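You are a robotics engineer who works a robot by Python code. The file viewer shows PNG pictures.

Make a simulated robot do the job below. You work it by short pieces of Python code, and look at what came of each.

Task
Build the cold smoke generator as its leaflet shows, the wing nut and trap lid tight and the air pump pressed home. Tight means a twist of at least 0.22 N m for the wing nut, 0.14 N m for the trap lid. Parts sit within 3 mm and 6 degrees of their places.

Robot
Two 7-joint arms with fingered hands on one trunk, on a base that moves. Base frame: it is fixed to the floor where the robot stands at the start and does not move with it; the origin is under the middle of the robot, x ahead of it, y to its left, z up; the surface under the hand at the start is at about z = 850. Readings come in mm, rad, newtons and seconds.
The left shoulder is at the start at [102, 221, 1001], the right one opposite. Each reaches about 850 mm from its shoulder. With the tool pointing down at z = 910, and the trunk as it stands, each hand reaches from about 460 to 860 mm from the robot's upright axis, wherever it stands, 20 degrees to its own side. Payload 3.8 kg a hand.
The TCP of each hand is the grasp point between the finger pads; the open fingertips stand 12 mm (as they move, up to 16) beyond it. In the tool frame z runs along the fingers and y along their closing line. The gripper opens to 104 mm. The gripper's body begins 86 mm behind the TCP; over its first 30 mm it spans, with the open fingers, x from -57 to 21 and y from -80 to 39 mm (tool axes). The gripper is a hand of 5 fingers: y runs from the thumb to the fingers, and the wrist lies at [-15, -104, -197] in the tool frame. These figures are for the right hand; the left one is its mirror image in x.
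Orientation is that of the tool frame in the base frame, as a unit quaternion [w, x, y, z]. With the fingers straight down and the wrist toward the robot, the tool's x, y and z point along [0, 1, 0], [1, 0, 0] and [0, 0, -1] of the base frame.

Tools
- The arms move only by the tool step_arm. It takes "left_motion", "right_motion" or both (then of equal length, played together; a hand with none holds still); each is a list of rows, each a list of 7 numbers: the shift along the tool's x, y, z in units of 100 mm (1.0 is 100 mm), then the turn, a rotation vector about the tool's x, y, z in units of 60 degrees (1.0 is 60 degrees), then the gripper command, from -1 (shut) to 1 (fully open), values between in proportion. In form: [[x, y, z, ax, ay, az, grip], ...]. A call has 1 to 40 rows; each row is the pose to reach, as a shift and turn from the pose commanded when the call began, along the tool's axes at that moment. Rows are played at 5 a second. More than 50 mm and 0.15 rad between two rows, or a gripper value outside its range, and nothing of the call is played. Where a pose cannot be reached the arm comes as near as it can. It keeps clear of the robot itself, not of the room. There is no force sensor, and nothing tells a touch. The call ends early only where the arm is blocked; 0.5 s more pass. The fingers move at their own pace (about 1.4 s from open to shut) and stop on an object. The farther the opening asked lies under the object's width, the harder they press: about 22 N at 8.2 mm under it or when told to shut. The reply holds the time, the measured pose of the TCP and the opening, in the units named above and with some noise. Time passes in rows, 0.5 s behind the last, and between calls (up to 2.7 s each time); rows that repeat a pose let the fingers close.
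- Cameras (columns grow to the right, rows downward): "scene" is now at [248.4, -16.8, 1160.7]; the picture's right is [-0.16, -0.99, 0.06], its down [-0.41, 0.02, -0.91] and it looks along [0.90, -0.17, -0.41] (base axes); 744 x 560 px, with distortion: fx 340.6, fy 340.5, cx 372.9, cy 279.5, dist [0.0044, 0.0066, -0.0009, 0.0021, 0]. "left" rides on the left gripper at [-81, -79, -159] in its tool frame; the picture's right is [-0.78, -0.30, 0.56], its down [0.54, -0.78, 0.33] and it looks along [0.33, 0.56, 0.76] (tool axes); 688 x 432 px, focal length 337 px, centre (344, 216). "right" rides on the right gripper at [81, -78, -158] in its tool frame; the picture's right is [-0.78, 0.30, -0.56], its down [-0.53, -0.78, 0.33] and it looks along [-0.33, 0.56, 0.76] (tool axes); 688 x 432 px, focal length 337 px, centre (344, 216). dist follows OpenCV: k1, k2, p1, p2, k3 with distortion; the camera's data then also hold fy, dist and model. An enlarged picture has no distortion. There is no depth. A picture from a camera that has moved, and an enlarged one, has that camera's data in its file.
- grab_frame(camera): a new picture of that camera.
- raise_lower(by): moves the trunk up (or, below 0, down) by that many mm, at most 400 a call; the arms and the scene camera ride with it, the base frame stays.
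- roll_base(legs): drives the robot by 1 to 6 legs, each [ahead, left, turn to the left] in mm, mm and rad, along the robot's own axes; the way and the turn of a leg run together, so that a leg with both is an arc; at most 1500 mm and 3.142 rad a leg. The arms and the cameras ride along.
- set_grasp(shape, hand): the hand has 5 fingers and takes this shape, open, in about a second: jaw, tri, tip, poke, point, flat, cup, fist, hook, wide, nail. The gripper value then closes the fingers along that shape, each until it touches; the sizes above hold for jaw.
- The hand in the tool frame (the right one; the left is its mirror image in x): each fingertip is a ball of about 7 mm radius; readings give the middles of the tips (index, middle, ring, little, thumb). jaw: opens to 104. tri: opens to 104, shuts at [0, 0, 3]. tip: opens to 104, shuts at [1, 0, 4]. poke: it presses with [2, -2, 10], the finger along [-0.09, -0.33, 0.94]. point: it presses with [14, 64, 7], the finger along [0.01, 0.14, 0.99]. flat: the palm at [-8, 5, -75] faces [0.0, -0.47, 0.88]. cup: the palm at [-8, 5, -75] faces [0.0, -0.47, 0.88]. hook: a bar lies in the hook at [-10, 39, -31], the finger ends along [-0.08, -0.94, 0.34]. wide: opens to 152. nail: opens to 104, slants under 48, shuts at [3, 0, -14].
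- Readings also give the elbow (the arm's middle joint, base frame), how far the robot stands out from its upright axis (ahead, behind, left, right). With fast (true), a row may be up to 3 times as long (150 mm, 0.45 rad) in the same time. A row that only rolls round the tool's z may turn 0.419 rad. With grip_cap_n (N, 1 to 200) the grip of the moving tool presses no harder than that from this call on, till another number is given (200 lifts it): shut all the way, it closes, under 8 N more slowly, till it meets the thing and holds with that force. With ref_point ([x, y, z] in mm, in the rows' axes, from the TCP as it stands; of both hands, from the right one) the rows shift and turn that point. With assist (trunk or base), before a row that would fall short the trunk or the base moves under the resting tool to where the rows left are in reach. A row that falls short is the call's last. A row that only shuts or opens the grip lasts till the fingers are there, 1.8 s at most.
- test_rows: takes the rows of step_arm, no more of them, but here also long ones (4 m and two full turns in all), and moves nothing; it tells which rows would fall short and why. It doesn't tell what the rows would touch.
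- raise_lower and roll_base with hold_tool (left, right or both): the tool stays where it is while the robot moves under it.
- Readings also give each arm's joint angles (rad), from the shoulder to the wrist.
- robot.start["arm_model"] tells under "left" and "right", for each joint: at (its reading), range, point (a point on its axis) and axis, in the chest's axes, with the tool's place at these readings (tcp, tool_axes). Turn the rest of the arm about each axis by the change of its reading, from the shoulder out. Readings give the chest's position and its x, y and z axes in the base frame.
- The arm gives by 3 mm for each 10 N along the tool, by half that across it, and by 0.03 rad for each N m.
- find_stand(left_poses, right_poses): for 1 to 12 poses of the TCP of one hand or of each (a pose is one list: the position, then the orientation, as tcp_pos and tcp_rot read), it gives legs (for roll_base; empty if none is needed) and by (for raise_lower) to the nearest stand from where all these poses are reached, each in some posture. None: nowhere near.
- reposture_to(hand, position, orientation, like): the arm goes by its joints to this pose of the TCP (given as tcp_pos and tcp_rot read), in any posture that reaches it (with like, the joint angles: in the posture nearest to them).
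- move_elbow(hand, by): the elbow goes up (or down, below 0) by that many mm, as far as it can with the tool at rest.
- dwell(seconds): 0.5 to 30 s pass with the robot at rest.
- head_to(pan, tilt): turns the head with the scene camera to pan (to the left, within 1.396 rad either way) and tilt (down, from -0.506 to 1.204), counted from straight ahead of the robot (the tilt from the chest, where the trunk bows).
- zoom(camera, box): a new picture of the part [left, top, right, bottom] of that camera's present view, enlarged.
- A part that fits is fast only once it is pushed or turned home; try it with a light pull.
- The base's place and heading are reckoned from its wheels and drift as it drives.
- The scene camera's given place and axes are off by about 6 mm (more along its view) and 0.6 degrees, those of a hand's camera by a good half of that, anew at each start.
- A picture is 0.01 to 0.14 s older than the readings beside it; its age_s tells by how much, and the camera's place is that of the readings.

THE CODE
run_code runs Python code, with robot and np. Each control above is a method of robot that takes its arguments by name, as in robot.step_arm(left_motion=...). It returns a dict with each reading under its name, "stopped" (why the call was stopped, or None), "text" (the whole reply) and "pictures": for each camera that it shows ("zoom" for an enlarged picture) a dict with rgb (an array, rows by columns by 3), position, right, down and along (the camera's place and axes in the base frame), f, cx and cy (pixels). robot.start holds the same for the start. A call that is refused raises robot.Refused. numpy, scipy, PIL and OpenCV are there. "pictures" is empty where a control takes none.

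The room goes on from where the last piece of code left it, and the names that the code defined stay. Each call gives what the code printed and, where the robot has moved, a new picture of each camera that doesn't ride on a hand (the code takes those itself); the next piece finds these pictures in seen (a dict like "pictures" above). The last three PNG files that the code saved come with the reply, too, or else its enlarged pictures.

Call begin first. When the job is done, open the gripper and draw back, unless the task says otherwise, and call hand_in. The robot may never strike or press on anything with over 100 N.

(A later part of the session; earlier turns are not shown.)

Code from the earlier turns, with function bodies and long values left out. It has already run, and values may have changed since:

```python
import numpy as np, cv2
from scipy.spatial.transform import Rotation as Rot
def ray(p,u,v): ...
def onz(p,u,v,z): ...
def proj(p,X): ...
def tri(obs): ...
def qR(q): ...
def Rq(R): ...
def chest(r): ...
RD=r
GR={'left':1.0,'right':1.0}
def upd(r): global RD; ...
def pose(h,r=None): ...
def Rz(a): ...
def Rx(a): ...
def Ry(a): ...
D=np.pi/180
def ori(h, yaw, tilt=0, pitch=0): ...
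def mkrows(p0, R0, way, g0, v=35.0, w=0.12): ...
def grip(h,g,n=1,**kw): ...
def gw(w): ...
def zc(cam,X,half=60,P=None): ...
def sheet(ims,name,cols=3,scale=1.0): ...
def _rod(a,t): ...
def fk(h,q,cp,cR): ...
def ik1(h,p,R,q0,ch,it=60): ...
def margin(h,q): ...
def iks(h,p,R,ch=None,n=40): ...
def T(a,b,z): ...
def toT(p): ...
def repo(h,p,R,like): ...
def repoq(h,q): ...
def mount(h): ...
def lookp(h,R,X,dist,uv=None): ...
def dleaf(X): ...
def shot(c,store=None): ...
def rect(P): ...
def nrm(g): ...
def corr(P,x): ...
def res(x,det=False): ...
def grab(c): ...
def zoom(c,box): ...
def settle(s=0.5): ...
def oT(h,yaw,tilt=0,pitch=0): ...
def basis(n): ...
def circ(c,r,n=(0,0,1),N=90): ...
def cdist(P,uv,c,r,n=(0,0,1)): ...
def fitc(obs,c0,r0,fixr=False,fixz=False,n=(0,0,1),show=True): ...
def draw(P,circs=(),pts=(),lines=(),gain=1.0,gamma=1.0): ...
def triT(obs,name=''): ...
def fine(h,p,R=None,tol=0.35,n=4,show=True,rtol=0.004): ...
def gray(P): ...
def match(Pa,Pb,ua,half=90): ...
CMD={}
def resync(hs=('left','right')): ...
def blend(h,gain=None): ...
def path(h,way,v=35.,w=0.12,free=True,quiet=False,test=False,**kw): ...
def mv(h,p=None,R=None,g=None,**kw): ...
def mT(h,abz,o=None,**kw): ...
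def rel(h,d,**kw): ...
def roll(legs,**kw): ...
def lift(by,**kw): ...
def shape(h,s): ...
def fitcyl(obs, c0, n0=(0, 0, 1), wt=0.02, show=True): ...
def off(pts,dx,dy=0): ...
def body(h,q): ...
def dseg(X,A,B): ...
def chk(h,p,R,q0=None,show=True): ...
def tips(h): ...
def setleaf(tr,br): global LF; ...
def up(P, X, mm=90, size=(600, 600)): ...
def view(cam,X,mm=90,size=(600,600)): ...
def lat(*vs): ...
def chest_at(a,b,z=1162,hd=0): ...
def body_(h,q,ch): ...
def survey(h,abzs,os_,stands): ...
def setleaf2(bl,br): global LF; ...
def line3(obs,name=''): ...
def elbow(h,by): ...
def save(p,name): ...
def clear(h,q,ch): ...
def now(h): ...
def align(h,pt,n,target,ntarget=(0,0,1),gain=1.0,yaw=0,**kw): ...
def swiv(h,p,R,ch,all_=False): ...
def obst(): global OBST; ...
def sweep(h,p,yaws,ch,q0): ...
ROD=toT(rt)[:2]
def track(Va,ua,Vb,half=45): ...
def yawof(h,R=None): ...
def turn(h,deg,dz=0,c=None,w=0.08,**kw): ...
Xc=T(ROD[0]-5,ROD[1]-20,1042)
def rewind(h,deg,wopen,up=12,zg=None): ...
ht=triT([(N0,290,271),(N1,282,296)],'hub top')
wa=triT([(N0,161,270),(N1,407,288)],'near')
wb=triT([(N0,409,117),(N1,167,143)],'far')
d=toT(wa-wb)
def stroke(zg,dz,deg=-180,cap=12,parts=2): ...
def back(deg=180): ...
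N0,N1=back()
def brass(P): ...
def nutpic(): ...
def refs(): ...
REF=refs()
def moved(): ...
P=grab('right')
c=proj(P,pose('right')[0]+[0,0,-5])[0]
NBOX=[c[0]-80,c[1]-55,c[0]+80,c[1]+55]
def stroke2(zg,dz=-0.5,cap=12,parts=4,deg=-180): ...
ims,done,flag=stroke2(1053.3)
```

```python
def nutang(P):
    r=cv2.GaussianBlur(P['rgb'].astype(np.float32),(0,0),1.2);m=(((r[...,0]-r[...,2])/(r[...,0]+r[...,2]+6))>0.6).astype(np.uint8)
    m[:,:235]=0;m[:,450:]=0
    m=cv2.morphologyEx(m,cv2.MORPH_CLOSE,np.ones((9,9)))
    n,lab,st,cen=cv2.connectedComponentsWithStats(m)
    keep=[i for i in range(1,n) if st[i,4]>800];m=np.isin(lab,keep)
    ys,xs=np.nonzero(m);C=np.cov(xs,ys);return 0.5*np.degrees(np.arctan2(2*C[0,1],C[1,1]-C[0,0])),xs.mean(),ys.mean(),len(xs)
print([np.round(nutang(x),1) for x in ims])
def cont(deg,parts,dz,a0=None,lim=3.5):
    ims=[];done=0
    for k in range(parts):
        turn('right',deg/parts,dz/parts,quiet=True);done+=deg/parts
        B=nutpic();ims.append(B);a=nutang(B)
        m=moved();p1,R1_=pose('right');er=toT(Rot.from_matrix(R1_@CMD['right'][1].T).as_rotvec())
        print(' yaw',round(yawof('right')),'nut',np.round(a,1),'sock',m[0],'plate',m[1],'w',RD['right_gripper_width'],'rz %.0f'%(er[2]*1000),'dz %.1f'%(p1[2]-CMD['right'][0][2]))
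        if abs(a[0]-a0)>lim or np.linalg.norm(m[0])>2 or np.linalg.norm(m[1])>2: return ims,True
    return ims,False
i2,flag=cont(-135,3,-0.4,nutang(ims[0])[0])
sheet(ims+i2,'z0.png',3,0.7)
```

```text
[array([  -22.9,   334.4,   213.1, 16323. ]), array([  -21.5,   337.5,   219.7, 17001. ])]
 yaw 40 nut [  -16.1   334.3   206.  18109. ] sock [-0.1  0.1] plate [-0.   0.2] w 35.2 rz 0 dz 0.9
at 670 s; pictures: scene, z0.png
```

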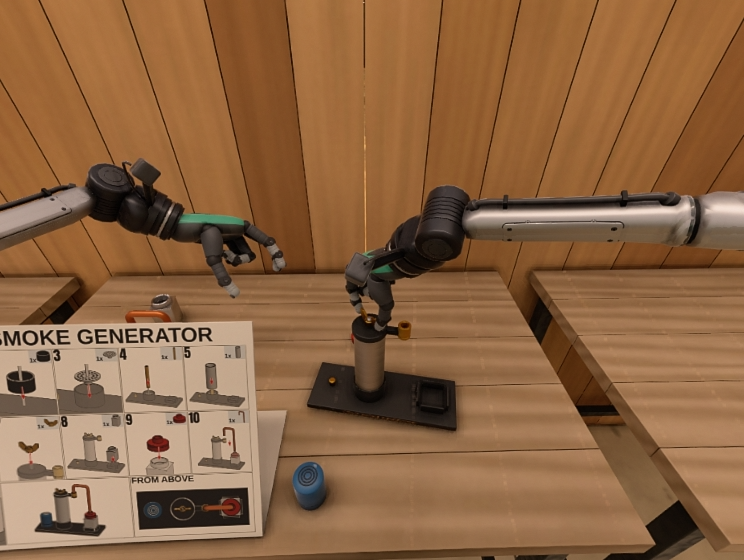

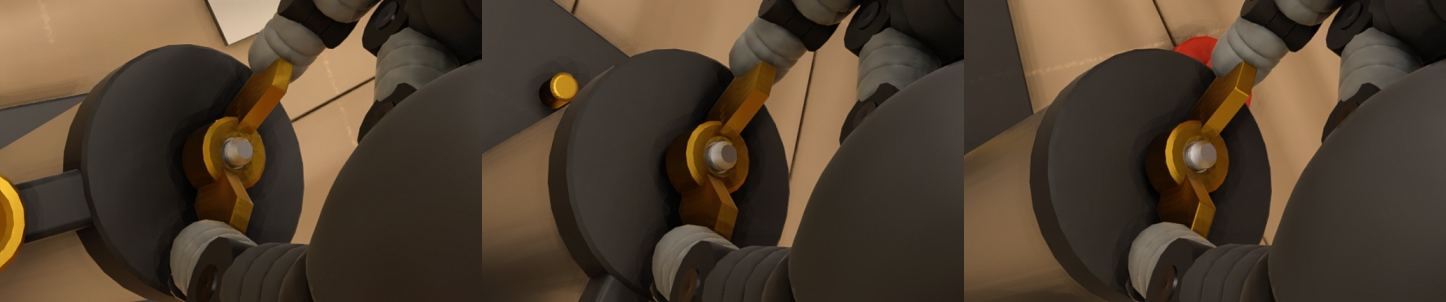

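```python
def nutang(P):
    r=cv2.GaussianBlur(P['rgb'].astype(np.float32),(0,0),1.2);m=((((r[...,0]-r[...,2])/(r[...,0]+r[...,2]+6))>0.6)&(r[...,1]>0.33*r[...,0])).astype(np.uint8)
    m[:,:235]=0;m[:,450:]=0
    m=cv2.morphologyEx(m,cv2.MORPH_CLOSE,np.ones((9,9)))
    n,lab,st,cen=cv2.connectedComponentsWithStats(m)
    keep=[i for i in range(1,n) if st[i,4]>800];m=np.isin(lab,keep)
    ys,xs=np.nonzero(m);C=np.cov(xs,ys);return 0.5*np.degrees(np.arctan2(2*C[0,1],C[1,1]-C[0,0])),xs.mean(),ys.mean(),len(xs)
print([np.round(nutang(x),1) for x in ims+i2])
def regrip(zg,cap=12):
    mv('right',np.r_[CMD['right'][0][:2],zg],v=6,free=False,quiet=True)
    for g_,kw in [(gw(44),{}),(-1,dict(grip_cap_n=cap))]:
        upd(robot.step_arm(right_motion=[[0,0,0,0,0,0,g_]],**kw));GR['right']=g_
    rel('right',(0,0,-0.7),free=False,quiet=True);settle()
    A=nutpic();print('regrip',np.round(nutang(A),1),RD['right_gripper_width']);return A
i3,flag=cont(-90,2,-0.3,nutang(ims[0])[0],lim=4.5)
ZG=1053.3;NS=3;allN=[]
while not flag and NS<5:
    N0,N1=back();allN.append(N0);ZG-=0.5;NS+=1
    A=regrip(ZG);i3,flag=cont(-180,4,-0.5,nutang(A)[0],lim=4.5)
print(NS,flag)
sheet(i3,'z0.png',2,0.7);sheet(allN,'z1.png',2)
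```

```text
[array([  -22.9,   334.4,   213.1, 16323. ]), array([  -21.5,   337.5,   219.7, 17001. ]), array([  -23.3,   334.4,   217.7, 16694. ])]
 yaw -5 nut [  -20.9   340.2   219.1 16555. ] sock [-0.   0.1] plate [-0.1  0.3] w 34.7 rz 2 dz 0.8
 yaw -50 nut [  -21.6   338.6   214.2 16285. ] sock [-0.1  0. ] plate [-0.1  0.2] w 34.8 rz -2 dz 2.0
right w 53.2 [[-0.2, 34.0, 4.4], [-7.7, -3.9, -48.1], [-24.8, -8.3, -56.6], [-35.7, -8.4, -61.7], [0.4, -34.4, 3.5]] [736.9, -362.1, 1053.1]
regrip [  -22.3   330.8   213.9 16738. ] 35.9
 yaw 85 nut [  -8.6  289.1  174.5 9118. ] sock [-0.2  0.1] plate [-0.1  0.2] w 17.8 rz 2 dz 2.1
4 True
at 690 s; pictures: scene, z0.png, z1.png
```

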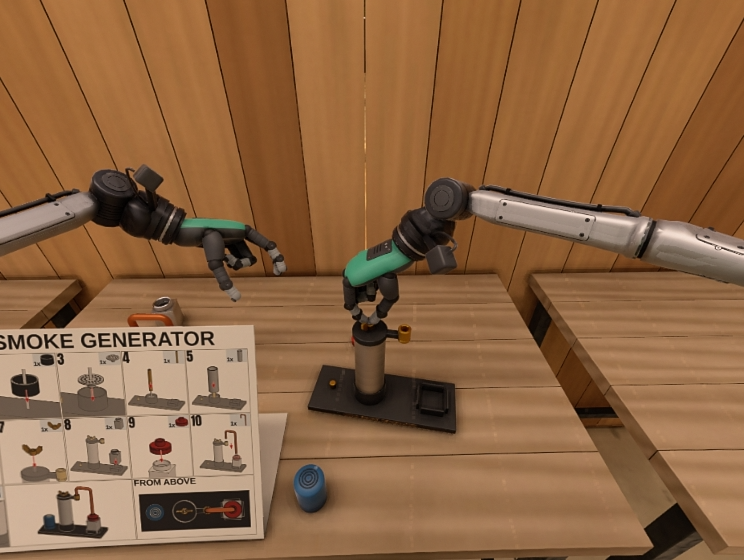

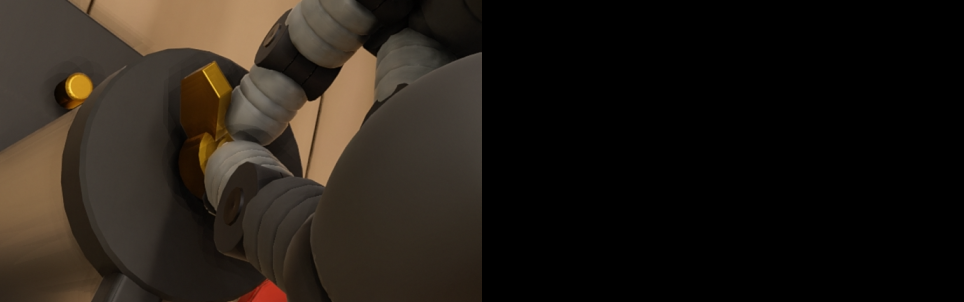

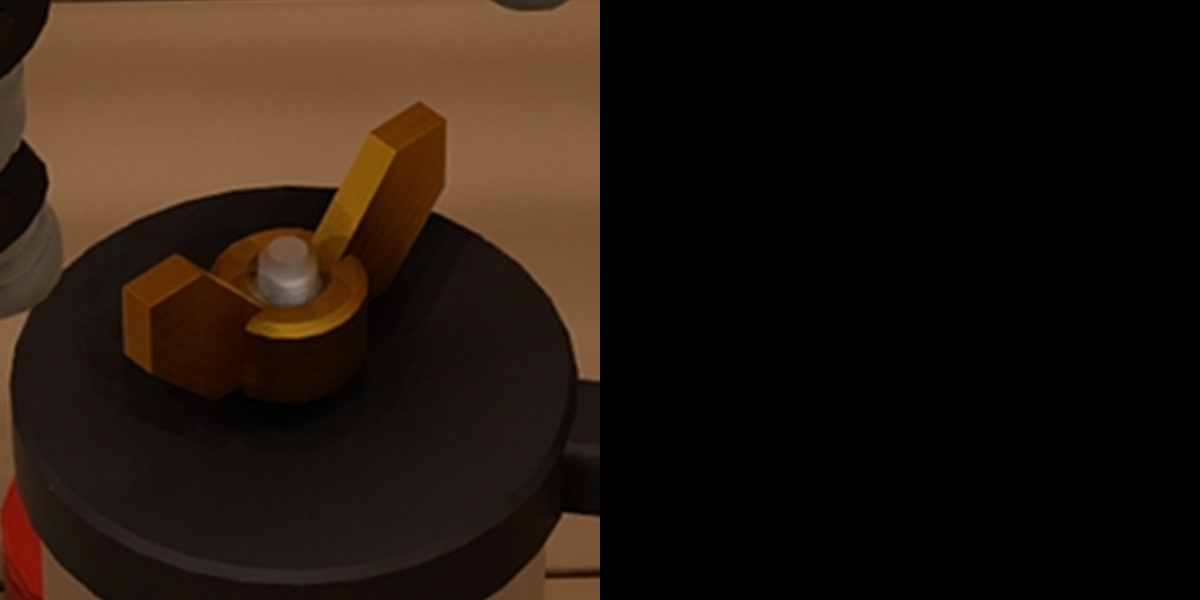

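```python
print(RD['right_fingertips'])
a0=view('scene',T(*ROD,1045),60)
grip('right',gw(54));rel('right',(0,0,35),v=8,free=False)
N0,N1=view('scene',T(*ROD,1045),60),view('left',T(*ROD,1045),60)
sheet([a0,N0,N1],'z0.png',3)
```

```text
[[1.9, 7.2, 1.2], [-8.0, -3.9, -57.7], [-25.5, -4.1, -65.5], [-37.4, -5.3, -70.8], [1.1, -7.1, -0.4]]
right w 53.4 [[0.5, 33.7, 4.4], [-8.1, -4.2, -48.6], [-25.3, -6.7, -56.0], [-35.6, -7.6, -61.5], [-0.1, -35.0, 2.9]] [738.3, -361.1, 1053.2]
right T [ 587.9 -573.4 1088.4] err [-0.1  1.   1.4] rerr [-2. -1.  2.] w 54.2 elb [ 375. -928. 1280.] q [ 1.61  0.54 -1.57  1.48  1.95 -1.04 -0.65]
at 692 s; pictures: scene, z0.png
```

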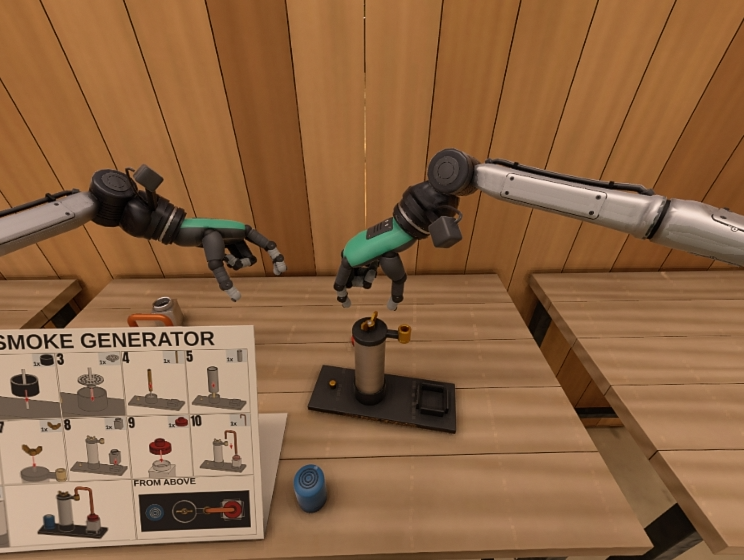

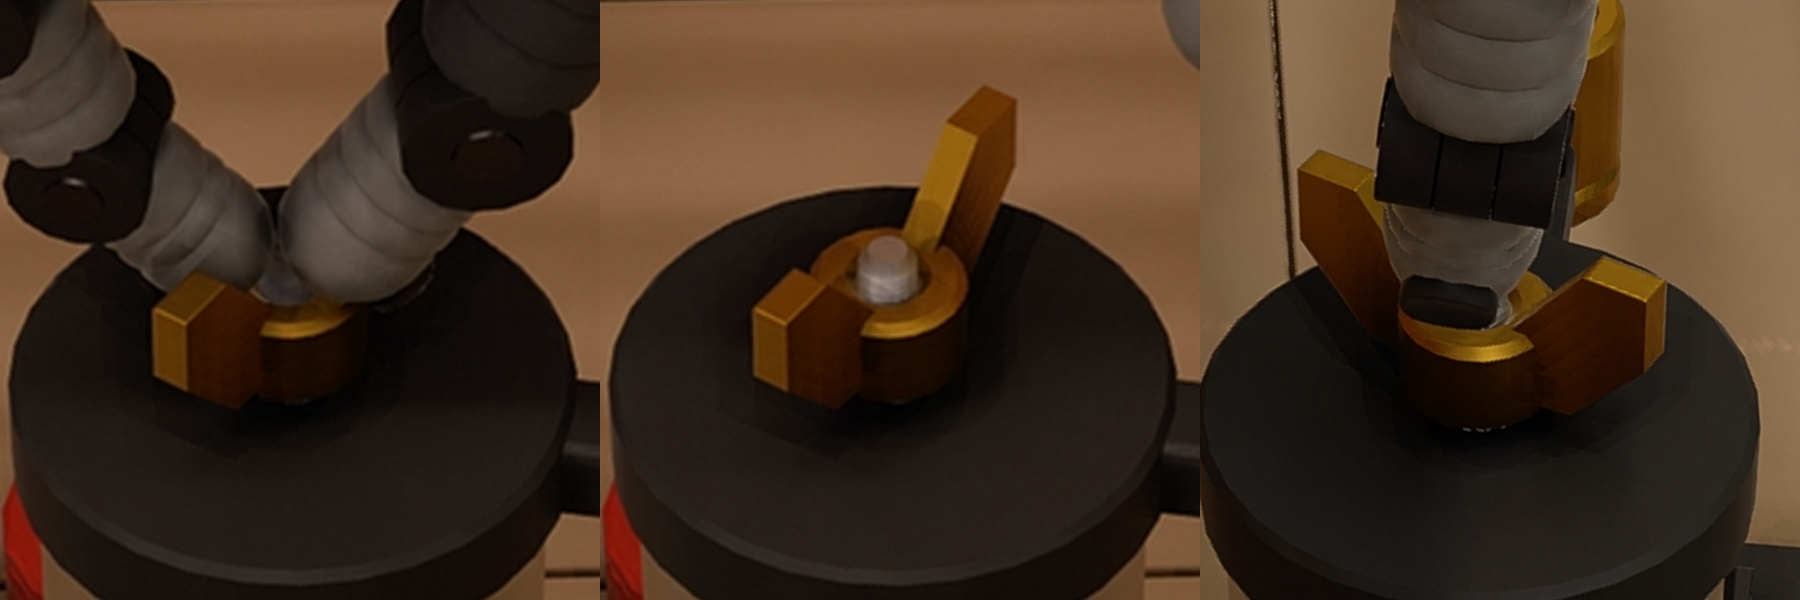

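```python
wa=triT([(N0,187,294),(N1,422,280)],'near');wb=triT([(N0,382,110),(N1,136,170)],'far')
d=toT(wa-wb);print(np.arctan2(d[1],d[0])/D)
rel('right',(0,0,40),v=15)
mT('right',(570,-780,1130),(20,30))
R=oT('right',8,80);p=T(545,-760,935);chk('right',p,R)
mv('right',p+[0,0,90],R);mv('right',p,R,v=15);settle()
V3=view('right',T(*ROD,1040),60);print(toT(V3['position']))
save(draw(V3,gamma=0.7),'z0.png')
```

```text
near [ 575.07 -565.34 1056.05] [0.14 0.14]
far [ 601.92 -584.64 1056.02] [0.17 0.17]
144.28965717115642
right T [ 587.8 -572.1 1127. ] err [-0.2  2.3  0. ] rerr [-2. -1.  2.] w 54.2 elb [ 376. -926. 1298.] q [ 1.71  0.53 -1.56  1.48  2.01 -1.1  -0.62]
right T [ 566.9 -781.7 1129.7] err [-3.1 -1.7 -0.3] rerr [ 6. -7. -3.] w 54.2 elb [  215. -1075.  1279.] q [ 1.71  1.3  -1.63  1.88  1.96 -0.85  0.28]
ik True [ 0.33  0.98 -0.79  1.44  2.85 -0.77 -0.59] m 0.02 elb [  184. -1035.  1106.] wr [ 469. -969.  955.] leaf (334, 'tips') {'tube': (135, 'tips'), 'rod': (162, 'tips'), 'sock': (126, 'tips')}
right T [ 545.9 -760.3 1024.9] err [ 0.9 -0.3 -0.1] rerr [-0. -2.  1.] w 54.2 elb [  174. -1064.  1159.] q [ 0.37  1.18 -0.75  1.7   2.88 -0.66 -0.43]
right T [ 544.6 -759.1  935.2] err [-0.4  0.9  0.2] rerr [-1. -1.  0.] w 54.2 elb [  160. -1008.  1069.] q [ 0.15  0.82 -0.44  1.44  2.48 -0.86 -0.37]
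[ 486.574 -914.385 1042.838]
at 700 s; pictures: scene, z0.png
```

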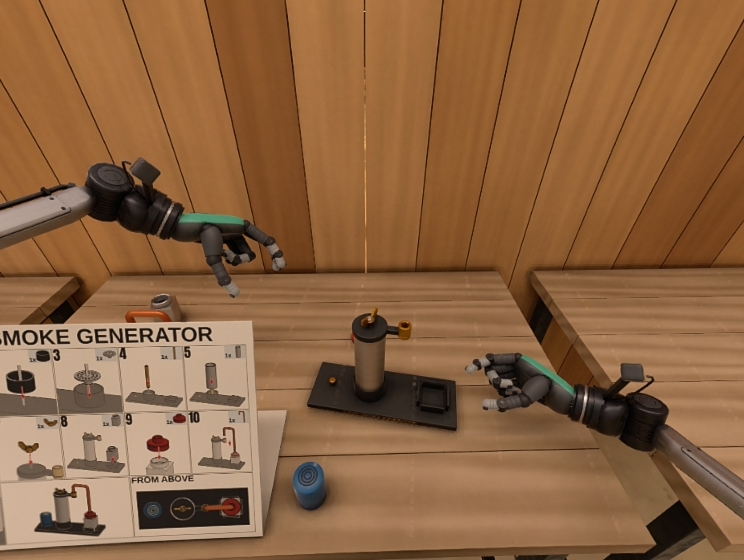

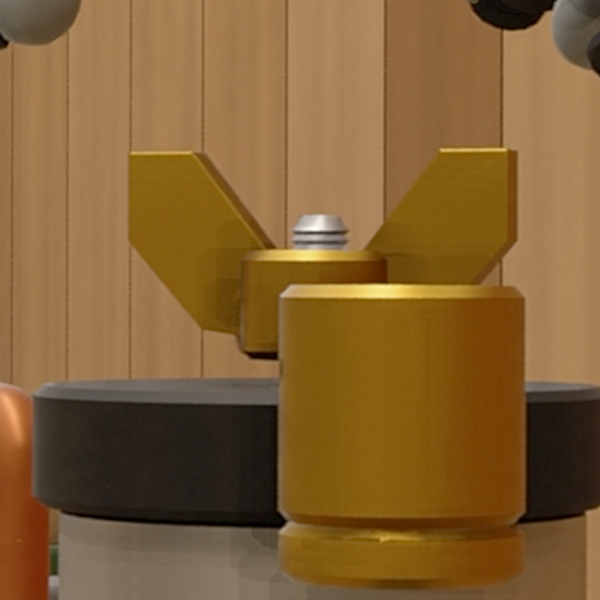

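```python
mv('right',CMD['right'][0]+[0,0,190]);
AX=T(588.0,-574.8,0)
mv('right',AX+[0,0,1130]+T(0,-100,0),oT('right',10,0))
mv('right',AX+[0,0,1110],oT('right',8,0),g=gw(22))
mv('right',AX+[0,0,1075],v=12)
grip('right',gw(22))
mv('right',AX+[0,0,1052.5],v=4)
ims=[nutpic(),view('left',T(*ROD,1045),70,(500,432))]
print(toT(tips('right')[[0,4]]-AX))
sheet(ims,'z0.png',2)
```

```text
right T [ 545.2 -760.5 1128. ] err [ 0.3 -0.7  3. ] rerr [-2.  0.  1.] w 54.2 elb [  154. -1065.  1151.] q [ 0.15  1.16 -0.24  1.88  2.46 -0.7   0.1 ]
right T [ 590.1 -673.5 1129.4] err [ 2.1  1.3 -0.6] rerr [ 4.  1. -5.] w 54.2 elb [ 340. -977. 1214.] q [ 1.28  0.72 -1.05  1.98  0.93 -1.55  0.9 ]
right T [ 587.5 -572.7 1111.2] err [-0.5  2.1  1.2] rerr [-2.  6.  4.] w 25.3 elb [ 381. -897. 1204.] q [ 1.31  0.42 -1.15  1.83  0.78 -1.63  1.05]
right T [ 587.3 -574.4 1074.7] err [-0.7  0.4 -0.3] rerr [-2.  2.  3.] w 21.2 elb [ 374. -900. 1191.] q [ 1.26  0.44 -1.21  1.84  0.74 -1.56  1.08]
right w 21.2 [[-0.1, 17.4, 4.5], [-9.3, -4.3, -47.1], [-24.5, -7.0, -54.4], [-35.6, -7.6, -61.5], [0.1, -18.3, 3.5]] [737.2, -362.6, 1074.3]
right T [ 587.8 -574.8 1052. ] err [-0.2  0.  -0.5] rerr [-2.  2.  3.] w 21.2 elb [ 370. -903. 1179.] q [ 1.23  0.45 -1.23  1.84  0.7  -1.52  1.09]
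[[  17.043    2.411 1047.441]
 [ -18.314   -2.505 1048.562]]
at 709 s; pictures: scene, z0.png
```

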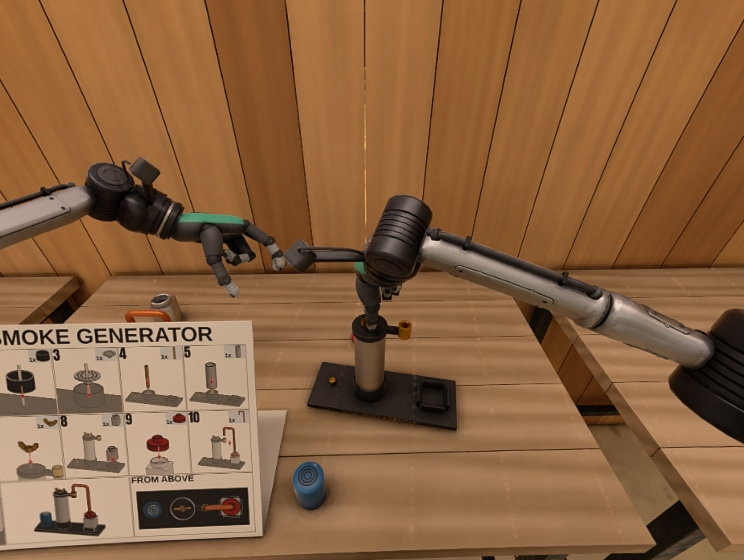

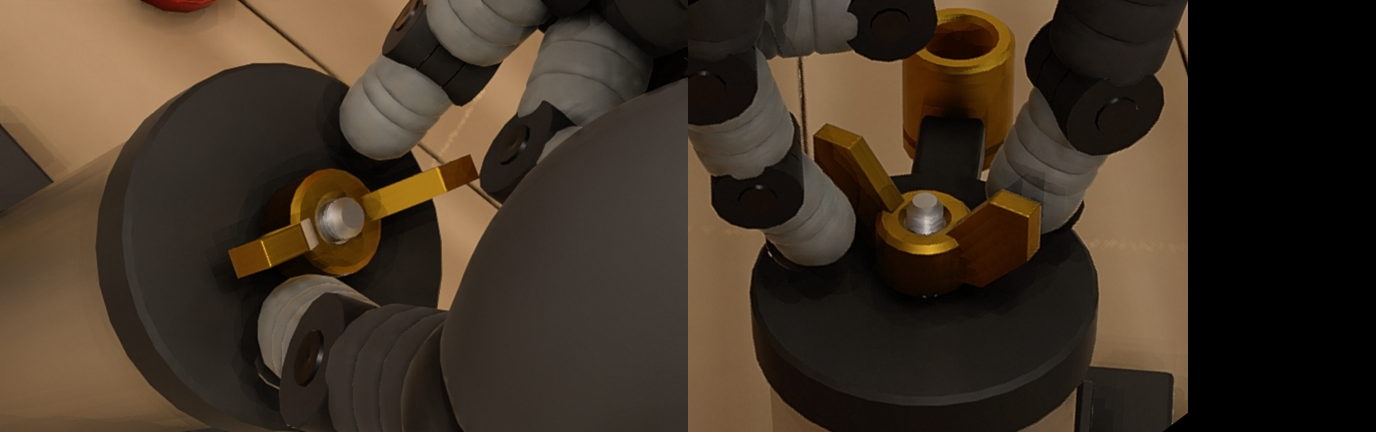

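```python
def wingdir(P):
    # direction of the wings in table axes from the brass mask (hand camera), by fitting the known outline
    r=cv2.GaussianBlur(P['rgb'].astype(np.float32),(0,0),1.2);m=((((r[...,0]-r[...,2])/(r[...,0]+r[...,2]+6))>0.55)&(r[...,1]>0.33*r[...,0])).astype(np.float32)
    best=None;zb=NZ
    prof=np.array([(7,2.5),(12.5,2.5),(20,11.5),(20,20.7),(13,20.7),(6,11)])
    def render(a,dx,dy):
        im=np.zeros(m.shape,np.uint8);e=T(np.cos(a*D),np.sin(a*D),0);n_=np.cross(e,[0,0,1.]);c=AX+T(dx,dy,zb)
        for s in (1,-1):
            X=np.array([c+s*e*u+[0,0,v]+n_*t for u,v in prof for t in (-1.8,1.8)]);cv2.fillConvexPoly(im,cv2.convexHull(proj(P,X).astype(np.int32)),1)
        X=np.vstack([circ(c,8,N=16),circ(c+[0,0,10.8],8,N=16)]);cv2.fillConvexPoly(im,cv2.convexHull(proj(P,X).astype(np.int32)),1)
        return im.astype(np.float32)
    def score(a):
        im=render(a,0,0);pad=22
        t=im[pad:-pad,pad:-pad];t=t-0.5*cv2.dilate(t,np.ones((15,15)))*(1-t)
        return cv2.matchTemplate(m,t,cv2.TM_CCORR).max()/im.sum()
    g=WG;aa=np.arange(g-21,g+22,3.);s=[score(a) for a in aa];a0=aa[int(np.argmax(s))]
    aa=np.arange(a0-3,a0+3.1,0.75);s=np.array([score(a) for a in aa]);k=np.polyfit(aa-a0,s,2)
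    return a0+np.clip(-k[1]/2/k[0],-3,3),s.max()
NZ=1035.2;WG=-36
print(wingdir(ims[0]))
def push(n,deg=-10,dz=0,lagmin=None):
    global WG
    out=[]
    for k in range(n):
        turn('right',deg,dz,quiet=True,w=0.06);B=nutpic();out.append(B)
        WG=min(WG,yawof('right')-27);a,s=wingdir(B);WG=a;m=moved();p1,R1_=pose('right');er=toT(Rot.from_matrix(R1_@CMD['right'][1].T).as_rotvec())
        lag=yawof('right')-a
        print(' yaw %.0f wing %.1f (%.2f) lead %.1f'%(yawof('right'),a,s,lag),'sock',m[0],'plate',m[1],'rz %.0f'%(er[2]*1000),RD['right_fingertips'][0],RD['right_fingertips'][4])
        if np.linalg.norm(m[0])>1.5 or np.linalg.norm(m[1])>1.5 or (lagmin is not None and lag<lagmin): return out,True
    return out,False
out,flag=push(5,-10,lagmin=20)
sheet(out,'z0.png',3,0.7)
```

```text
(np.float64(-34.76657325911037), np.float32(0.7653905))
 yaw -2 wing -35.5 (0.79) lead 33.6 sock [-0.3  0. ] plate [-0.2  0.1] rz -5 [-0.1, 17.4, 4.5] [0.1, -18.3, 3.5]
 yaw -12 wing -40.9 (0.76) lead 29.1 sock [-0.3  0.1] plate [-0.2  0. ] rz -2 [-0.1, 17.4, 4.5] [0.1, -18.3, 3.5]
 yaw -22 wing -51.2 (0.77) lead 29.3 sock [-0.4  0.1] plate [-0.2  0. ] rz 4 [-0.1, 17.4, 4.5] [0.1, -18.3, 3.5]
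 yaw -32 wing -61.6 (0.77) lead 29.7 sock [-0.3  0.1] plate [-0.2  0.1] rz 3 [-0.1, 17.4, 4.5] [0.1, -18.3, 3.5]
 yaw -42 wing -69.8 (0.77) lead 27.9 sock [-0.3 -0. ] plate [-0.1  0. ] rz 3 [-0.1, 17.4, 4.5] [0.1, -18.3, 3.5]
at 715 s; pictures: scene, z0.png
```

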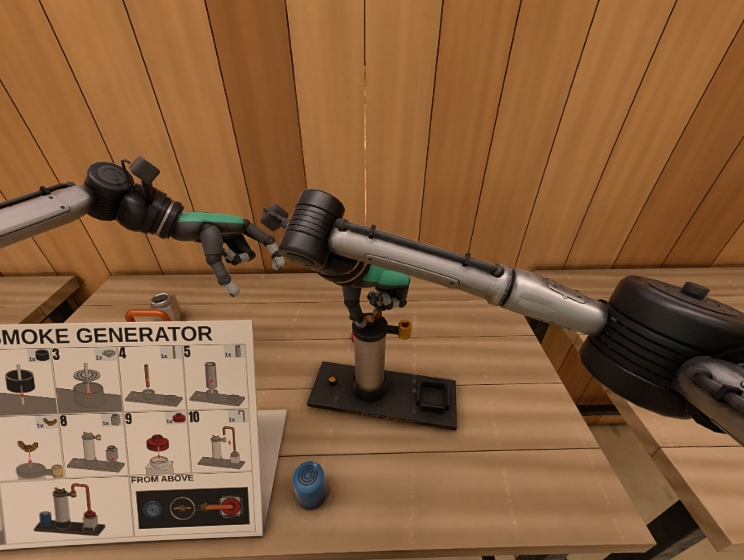

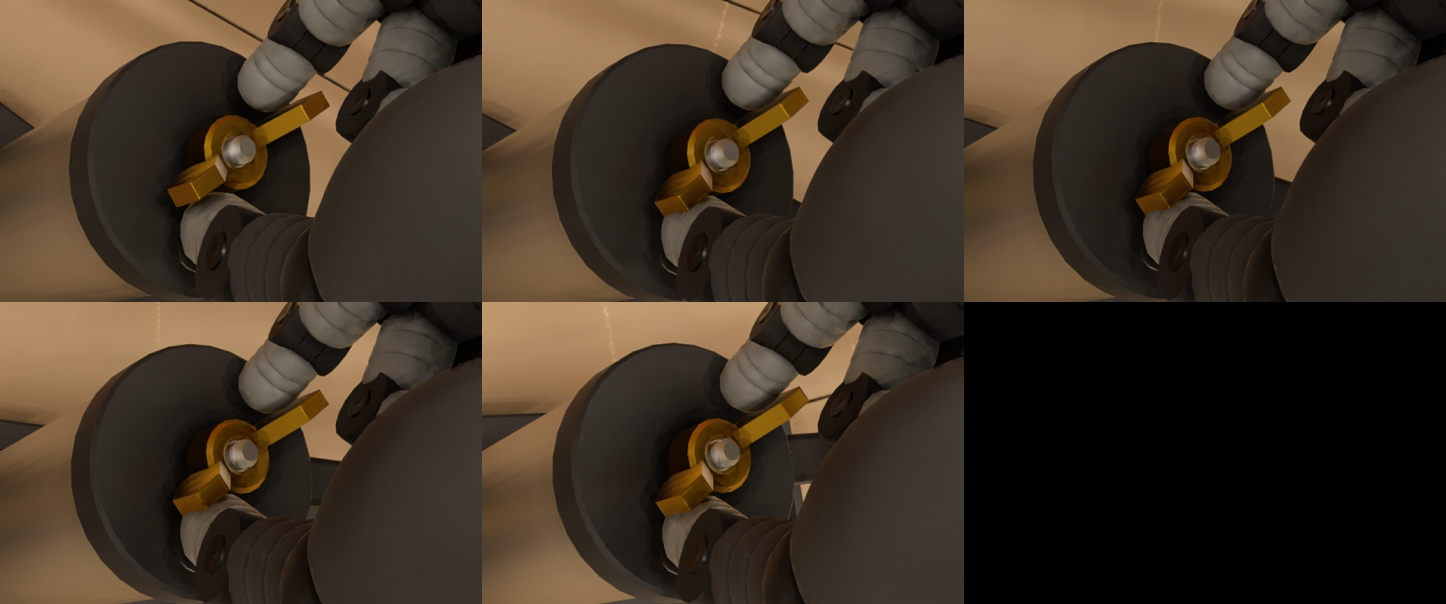

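```python
def rewind2(zg):
    global WG
    turn('right',8,quiet=True);rel('right',(0,0,20),v=8,free=False,quiet=True)
    turn('right',180,w=0.14,quiet=True);WG+=180
    mv('right',np.r_[CMD['right'][0][:2],zg],v=5,free=False)
out,flag=push(1,-10,lagmin=23)
if not flag:
    rewind2(1052.0)
    o1,flag=push(1,-14,lagmin=23);out+=o1
    if not flag:
        o1,flag=push(12,-14.5,-0.04,lagmin=23);out+=o1
sheet(out[-6:],'z0.png',3,0.7)
```

```text
yaw -52 wing -83.3 (0.71) lead 31.4 sock [-0.3  0.1] plate [-0.2  0.2] rz 0 [0.9, 14.4, 3.3] [-1.5, -15.4, 1.2]
right T [ 587.8 -576.7 1050.6] err [-0.1 -1.9 -1.4] rerr [-2.  4. -2.] w 20.6 elb [ 404. -826. 1238.] q [ 1.48  0.18 -1.37  0.89  2.01 -1.68 -1.62]
 yaw 122 wing 94.9 (0.76) lead 27.2 sock [-0.4  0.1] plate [-0.2  0. ] rz 2 [-0.8, 18.5, 2.7] [-0.2, -19.9, 2.3]
 yaw 108 wing 79.8 (0.76) lead 27.8 sock [-0.3  0. ] plate [-0.1  0. ] rz -1 [0.2, 18.8, 4.9] [-0.7, -19.6, 3.8]
 yaw 93 wing 65.4 (0.77) lead 27.7 sock [-0.3  0.1] plate [-0.1  0.1] rz 5 [-0.7, 17.9, 3.2] [0.3, -19.7, 2.4]
 yaw 79 wing 50.3 (0.77) lead 28.3 sock [-0.3  0.1] plate [-0.1  0.2] rz -0 [-0.7, 17.9, 3.2] [0.3, -19.7, 2.4]
 yaw 64 wing 36.7 (0.78) lead 27.4 sock [-0.3  0.1] plate [-0.1  0.2] rz 3 [-0.7, 17.9, 3.2] [0.3, -19.7, 2.4]
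 yaw 50 wing 20.4 (0.78) lead 29.3 sock [-0.3  0. ] plate [-0.1  0.2] rz -1 [-0.7, 17.9, 3.2] [0.3, -19.7, 2.4]
 yaw 35 wing 6.8 (0.77) lead 28.3 sock [-0.4  0.1] plate [-0.2  0.2] rz -4 [-0.7, 17.9, 3.2] [0.1, -19.9, 2.7]
 yaw 21 wing -7.8 (0.78) lead 28.4 sock [-0.3  0.1] plate [-0.2  0.2] rz 2 [-0.7, 17.9, 3.2] [-0.9, -19.1, 3.0]
 yaw 6 wing -22.4 (0.77) lead 28.5 sock [-0.3  0.2] plate [-0.1  0.3] rz -1 [-0.7, 17.9, 3.2] [-0.9, -19.1, 3.0]
 yaw -8 wing -36.6 (0.76) lead 28.2 sock [-0.3  0.1] plate [-0.2  0.1] rz -5 [-0.7, 17.9, 3.2] [-0.9, -19.1, 3.0]
 yaw -23 wing -51.3 (0.77) lead 28.5 sock [-0.3  0.1] plate [-0.2  0.1] rz 5 [-0.7, 17.9, 3.2] [-0.9, -19.1, 3.0]
 yaw -37 wing -64.9 (0.76) lead 27.6 sock [-0.4  0.1] plate [-0.3  0.1] rz 2 [-0.7, 17.9, 3.2] [-0.9, -19.1, 3.0]
 yaw -52 wing -81.5 (0.76) lead 29.6 sock [-0.2  0. ] plate [-0.1  0.1] rz -4 [-0.7, 17.9, 3.2] [-0.9, -19.1, 3.0]
at 743 s; pictures: scene, z0.png
```

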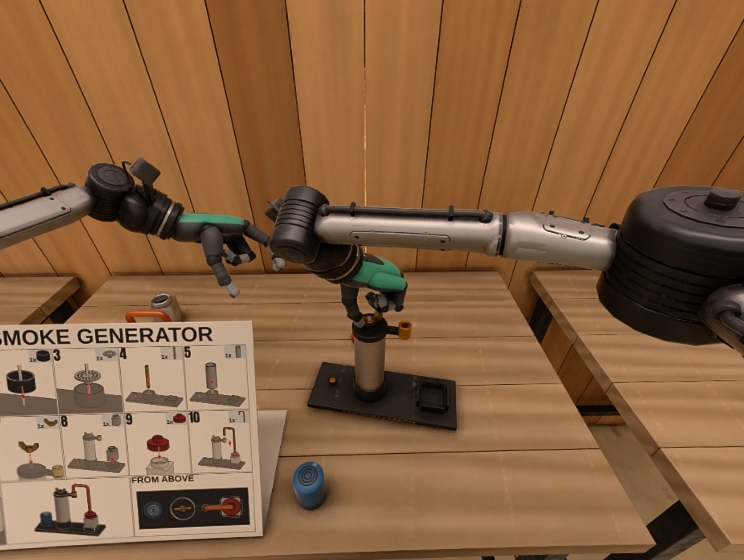

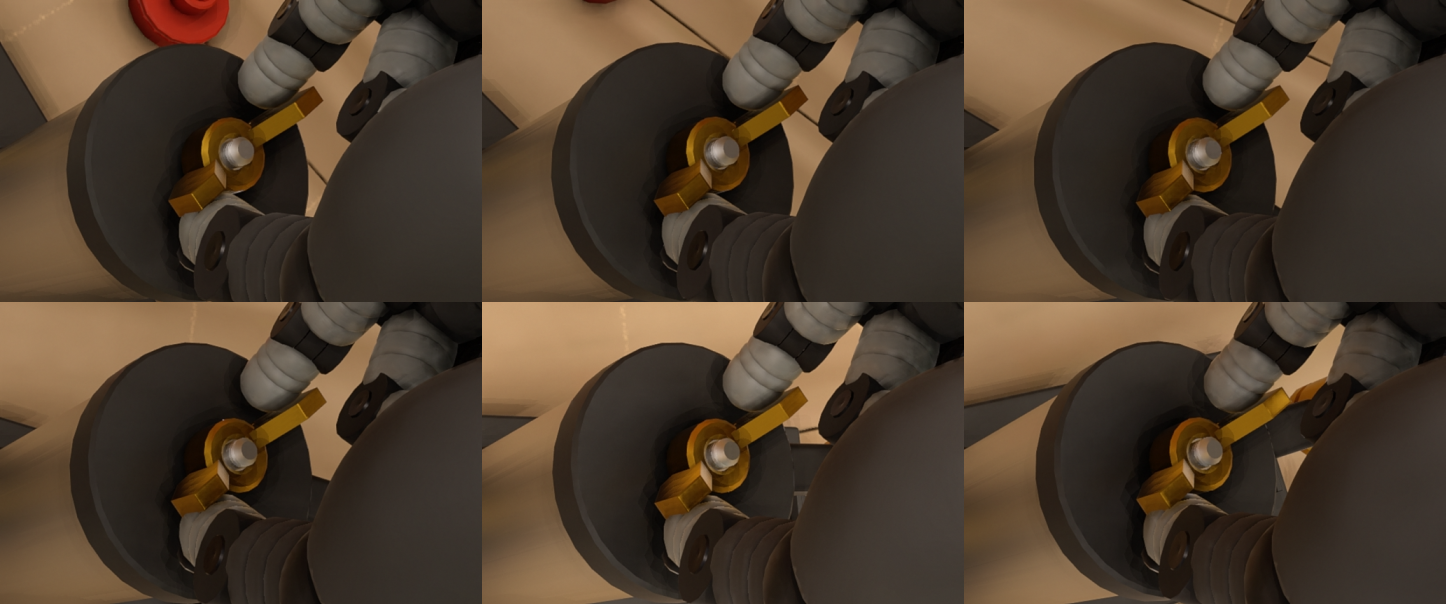

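```python
ZG=1051.5;NZ=1034.6;flag=False
for s in range(3):
    rewind2(ZG);print('stroke',s,'cmd',toT(CMD['right'][0]))
    out,flag=push(1,-14,lagmin=23.5)
    if not flag:
        o1,flag=push(12,-14.5,-0.04,lagmin=23.5);out+=o1
    if flag: break
    ZG-=0.5;NZ-=0.5
sheet(out[-3:]+[view('left',T(*ROD,1045),70,(500,432))],'z0.png',2,0.7)
```

```text
right T [ 588.7 -575.  1051.9] err [ 0.7 -0.2  0.4] rerr [-0.  6. -0.] w 22.0 elb [ 402. -823. 1243.] q [ 1.49  0.17 -1.4   0.88  2.03 -1.67 -1.64]
stroke 0 cmd [ 587.964 -574.794 1051.5  ]
 yaw 122 wing 95.3 (0.75) lead 26.9 sock [-0.3  0. ] plate [-0.2  0.1] rz 2 [-0.7, 17.9, 3.2] [-1.7, -19.9, 2.5]
 yaw 108 wing 79.2 (0.75) lead 28.5 sock [-0.4  0. ] plate [-0.2 -0. ] rz -1 [-0.7, 17.9, 3.2] [0.1, -18.9, 2.9]
 yaw 93 wing 65.5 (0.75) lead 27.6 sock [-0.3  0.1] plate [-0.1  0.1] rz -3 [-0.7, 17.9, 3.2] [0.1, -18.9, 2.9]
 yaw 79 wing 50.0 (0.76) lead 28.6 sock [-0.3  0. ] plate [-0.1  0.1] rz 2 [-0.5, 17.8, 4.0] [0.1, -18.9, 2.9]
 yaw 64 wing 35.8 (0.77) lead 28.3 sock [-0.4  0.1] plate [-0.2  0.1] rz 7 [-0.2, 17.4, 4.9] [0.1, -18.9, 2.9]
 yaw 50 wing 20.9 (0.76) lead 28.7 sock [-0.3  0.1] plate [-0.1  0.2] rz 1 [-0.2, 17.4, 4.9] [0.1, -18.9, 2.9]
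 yaw 35 wing 6.9 (0.76) lead 28.2 sock [-0.4  0.1] plate [-0.2  0.1] rz -0 [-0.8, 19.2, 4.1] [0.1, -18.9, 2.9]
 yaw 21 wing -8.0 (0.76) lead 28.6 sock [-0.4 -0. ] plate [-0.2  0. ] rz 5 [0.3, 18.5, 4.7] [0.1, -18.9, 2.9]
 yaw 6 wing -23.1 (0.76) lead 29.3 sock [-0.4  0.1] plate [-0.2  0.2] rz -1 [0.3, 18.5, 4.7] [0.1, -18.9, 2.9]
 yaw -8 wing -37.0 (0.75) lead 28.6 sock [-0.3  0.1] plate [-0.1  0.2] rz 3 [0.3, 18.5, 4.7] [0.1, -18.9, 2.9]
 yaw -23 wing -51.1 (0.76) lead 28.2 sock [-0.3  0.1] plate [-0.1  0.2] rz 3 [0.3, 18.5, 4.7] [0.1, -18.9, 2.9]
 yaw -37 wing -66.7 (0.75) lead 29.3 sock [-0.3  0.1] plate [-0.1  0.2] rz -3 [0.3, 18.5, 4.7] [0.1, -18.9, 2.9]
 yaw -52 wing -80.4 (0.75) lead 28.5 sock [-0.3  0.2] plate [-0.2  0.3] rz 5 [0.3, 18.5, 4.7] [0.1, -18.9, 2.9]
right T [ 588.1 -574.5 1051.1] err [0.1 0.2 0.1] rerr [ 1.  0. -2.] w 20.7 elb [ 403. -823. 1244.] q [ 1.48  0.18 -1.42  0.89  2.05 -1.65 -1.64]
stroke 1 cmd [ 587.964 -574.794 1051.   ]
 yaw 122 wing 95.5 (0.75) lead 26.6 sock [-0.4  0.1] plate [-0.2  0.1] rz -2 [0.3, 18.5, 4.7] [-0.8, -19.8, 2.9]
 yaw 108 wing 80.2 (0.74) lead 27.5 sock [-0.3  0.1] plate [-0.1  0.1] rz -1 [-0.3, 17.7, 5.4] [0.7, -19.1, 2.6]
 yaw 93 wing 64.5 (0.75) lead 28.6 sock [-0.2  0.1] plate [-0.1  0.2] rz -1 [0.1, 18.1, 4.0] [-0.2, -18.9, 3.6]
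 yaw 79 wing 50.3 (0.75) lead 28.3 sock [-0.3  0.1] plate [-0.1  0.2] rz -2 [0.1, 18.1, 4.0] [1.0, -19.2, 3.6]
 yaw 64 wing 36.3 (0.76) lead 27.8 sock [-0.3  0.2] plate [-0.1  0.3] rz 1 [0.3, 18.1, 3.2] [-0.4, -19.0, 2.6]
 yaw 50 wing 20.2 (0.76) lead 29.5 sock [-0.3  0.1] plate [-0.1  0.3] rz -3 [-0.5, 18.5, 4.7] [0.5, -19.2, 3.1]
 yaw 35 wing 7.4 (0.76) lead 27.8 sock [-0.3  0.1] plate [-0.1  0.3] rz -0 [-0.5, 18.5, 4.7] [0.3, -19.1, 3.5]
 yaw 21 wing -7.9 (0.76) lead 28.5 sock [-0.3  0.1] plate [-0.2  0.2] rz -4 [-0.5, 18.5, 4.7] [0.3, -19.1, 3.5]
 yaw 6 wing -22.4 (0.75) lead 28.5 sock [-0.3  0.1] plate [-0.1  0.2] rz -1 [-0.5, 18.5, 4.7] [0.3, -19.1, 3.5]
 yaw -8 wing -36.5 (0.75) lead 28.1 sock [-0.3  0.1] plate [-0.2  0.1] rz -4 [-0.1, 18.2, 4.9] [0.3, -19.1, 3.5]
 yaw -23 wing -50.7 (0.75) lead 27.8 sock [-0.2  0.1] plate [-0.1  0.2] rz -4 [0.5, 17.9, 3.9] [-1.0, -19.0, 2.8]
 yaw -37 wing -67.1 (0.74) lead 29.7 sock [-0.2  0.1] plate [-0.1  0.3] rz 2 [0.5, 17.9, 3.9] [-0.2, -19.2, 3.2]
 yaw -52 wing -80.9 (0.74) lead 29.0 sock [-0.3  0.1] plate [-0.2  0.2] rz -1 [0.5, 17.9, 3.9] [-0.2, -19.2, 3.2]
right T [ 589.2 -573.4 1050.1] err [ 1.2  1.4 -0.4] rerr [ 3.  3. -2.] w 21.3 elb [ 404. -824. 1249.] q [ 1.5   0.17 -1.45  0.88  2.07 -1.64 -1.65]
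stroke 2 cmd [ 587.964 -574.794 1050.5  ]
 yaw 122 wing 96.5 (0.75) lead 25.7 sock [-0.4  0.1] plate [-0.2  0.2] rz 1 [0.5, 17.9, 3.9] [-1.4, -18.8, 2.2]
 yaw 108 wing 79.1 (0.74) lead 28.5 sock [-0.4  0.1] plate [-0.2  0.1] rz 4 [0.5, 17.9, 3.9] [0.7, -18.7, 2.4]
 yaw 93 wing 65.1 (0.74) lead 28.0 sock [-0.3  0.1] plate [-0.1  0.2] rz -1 [0.5, 17.9, 3.9] [0.7, -18.7, 2.4]
 yaw 79 wing 51.1 (0.75) lead 27.5 sock [-0.3  0.1] plate [-0.1  0.2] rz -2 [-0.2, 18.1, 2.2] [0.7, -18.7, 2.4]
 yaw 64 wing 36.0 (0.75) lead 28.2 sock [-0.3  0. ] plate [-0.2  0.1] rz -1 [0.6, 18.8, 4.0] [0.0, -19.6, 4.0]
 yaw 50 wing 20.9 (0.75) lead 28.7 sock [-0.3  0.1] plate [-0.1  0.2] rz -3 [0.6, 18.8, 4.0] [0.4, -19.0, 2.8]
 yaw 35 wing 6.6 (0.74) lead 28.5 sock [-0.3  0. ] plate [-0.2  0.2] rz -5 [0.6, 18.8, 4.0] [0.4, -19.0, 2.8]
 yaw 21 wing -7.1 (0.75) lead 27.7 sock [-0.3  0. ] plate [-0.2  0.2] rz 1 [0.6, 18.8, 4.0] [-0.2, -18.7, 4.3]
 yaw 6 wing -21.9 (0.74) lead 28.0 sock [-0.3  0.1] plate [-0.1  0.3] rz -3 [0.6, 18.8, 4.0] [-0.1, -19.1, 3.3]
 yaw -8 wing -36.5 (0.74) lead 28.1 sock [-0.2  0. ] plate [-0.   0.1] rz 1 [-0.7, 17.2, 4.0] [-0.1, -19.1, 3.3]
 yaw -23 wing -52.2 (0.73) lead 29.3 sock [-0.4  0.1] plate [-0.3  0.1] rz -1 [0.0, 17.9, 3.8] [-0.1, -19.1, 3.3]
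 yaw -37 wing -65.2 (0.73) lead 27.8 sock [-0.4  0. ] plate [-0.3  0.1] rz 0 [0.0, 17.9, 3.8] [0.4, -19.1, 1.7]
 yaw -52 wing -80.5 (0.73) lead 28.6 sock [-0.3  0. ] plate [-0.2  0.1] rz -1 [0.0, 17.9, 3.8] [-0.6, -18.7, 3.7]
at 825 s; pictures: scene, z0.png
```

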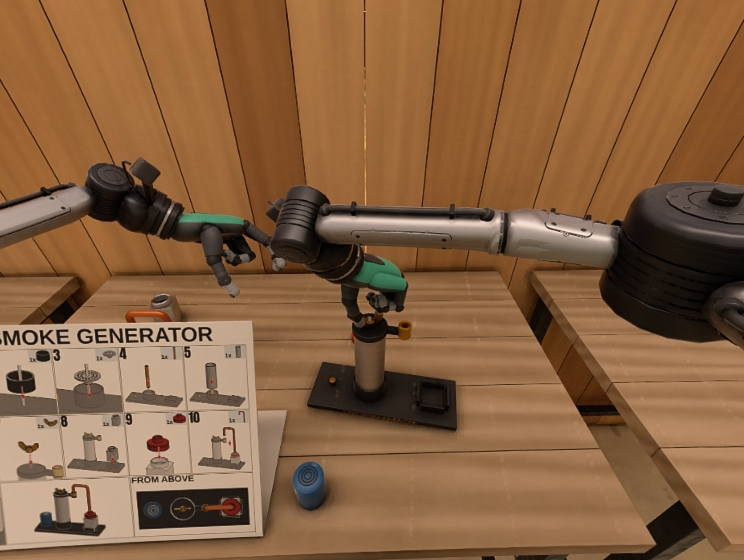

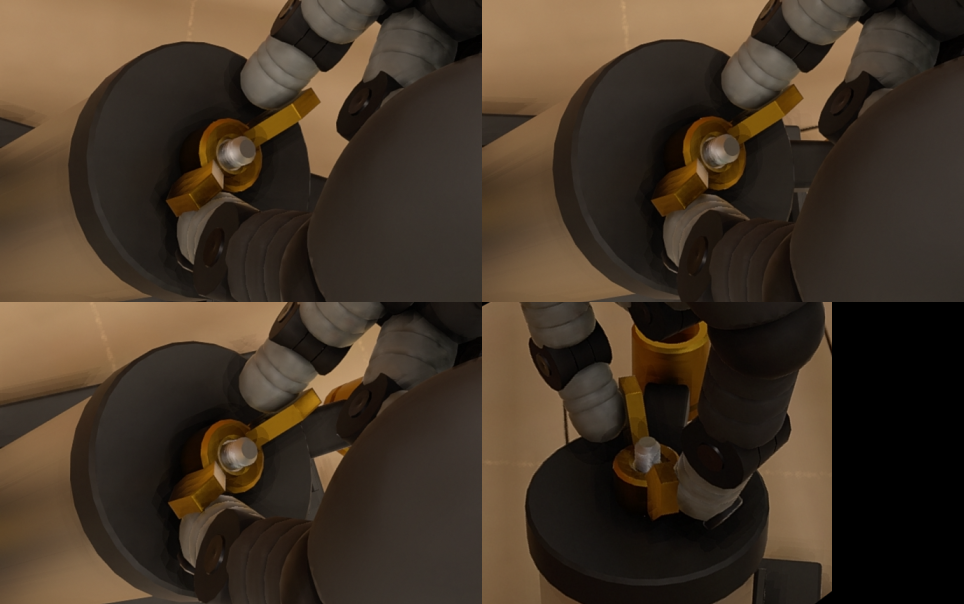

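```python
import inspect
print(AX,NZ,WG,ZG,REF if not isinstance(REF,dict) else REF.keys())
print(yawof('right'),toT(pose('right')[0]))
```

```text
[ 737.878 -362.871    0.   ] 1033.1 -80.52014022966539 1050.0 dict_keys(['sock', 'hold'])
-51.88322158893904 [ 587.985 -575.878 1050.4  ]
at 825 s; pictures: none, as the robot has not moved
```

```python
rewind2(ZG)
o,f=push(1,-14,lagmin=23.5)
if not f:
    o2,f=push(12,-14.5,-0.04,lagmin=23.5);o+=o2
print(f)
sheet(o[-4:],'a.png',2,0.8)
```

```text
right T [ 588.3 -574.3 1051.5] err [0.3 0.5 1.5] rerr [ 0.  4. -0.] w 20.8 elb [ 403. -822. 1246.] q [ 1.5   0.18 -1.43  0.88  2.06 -1.66 -1.64]
 yaw 122 wing 94.5 (0.73) lead 27.6 sock [-0.3  0.1] plate [-0.1  0.1] rz 1 [0.0, 17.9, 3.8] [-0.6, -19.3, 2.8]
 yaw 108 wing 79.5 (0.73) lead 28.1 sock [-0.3  0.1] plate [-0.2  0.1] rz -4 [0.0, 17.9, 3.8] [-0.3, -19.0, 1.9]
 yaw 93 wing 64.6 (0.74) lead 28.5 sock [-0.3  0. ] plate [-0.1  0. ] rz -1 [0.0, 17.9, 3.8] [-0.2, -19.0, 2.8]
 yaw 79 wing 50.4 (0.74) lead 28.2 sock [-0.3  0.1] plate [-0.1  0.1] rz 4 [0.0, 17.9, 3.8] [-0.6, -18.8, 4.1]
 yaw 64 wing 36.0 (0.74) lead 28.2 sock [-0.4  0.1] plate [-0.2  0.1] rz -1 [0.0, 17.9, 3.8] [0.1, -19.1, 3.2]
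 yaw 50 wing 21.2 (0.75) lead 28.4 sock [-0.3  0. ] plate [-0.2 -0. ] rz -1 [0.0, 17.9, 3.8] [0.1, -19.1, 3.2]
 yaw 35 wing 7.2 (0.74) lead 27.9 sock [-0.4  0.1] plate [-0.3  0.1] rz 4 [0.0, 17.9, 3.8] [0.1, -19.1, 3.2]
 yaw 21 wing -7.1 (0.73) lead 27.7 sock [-0.4  0.1] plate [-0.2  0.1] rz -2 [0.0, 17.9, 3.8] [0.1, -19.1, 3.2]
 yaw 6 wing -23.3 (0.72) lead 29.4 sock [-0.3  0. ] plate [-0.1  0.1] rz 4 [0.0, 17.9, 3.8] [0.1, -19.1, 3.2]
 yaw -8 wing -36.0 (0.73) lead 27.7 sock [-0.4  0. ] plate [-0.2  0.1] rz 1 [0.0, 17.9, 3.8] [0.1, -19.1, 3.2]
 yaw -23 wing -51.7 (0.73) lead 28.8 sock [-0.4  0.1] plate [-0.1  0. ] rz -1 [0.0, 17.9, 3.8] [0.0, -19.0, 2.2]
 yaw -37 wing -66.1 (0.72) lead 28.8 sock [-0.5  0.2] plate [-0.2  0.1] rz 2 [0.0, 17.9, 3.8] [0.0, -20.0, 2.8]
 yaw -52 wing -80.3 (0.72) lead 28.5 sock [-0.3  0.2] plate [-0.1  0.1] rz 0 [0.0, 17.9, 3.8] [0.0, -19.4, 2.9]
False
at 851 s; pictures: scene, a.png
```

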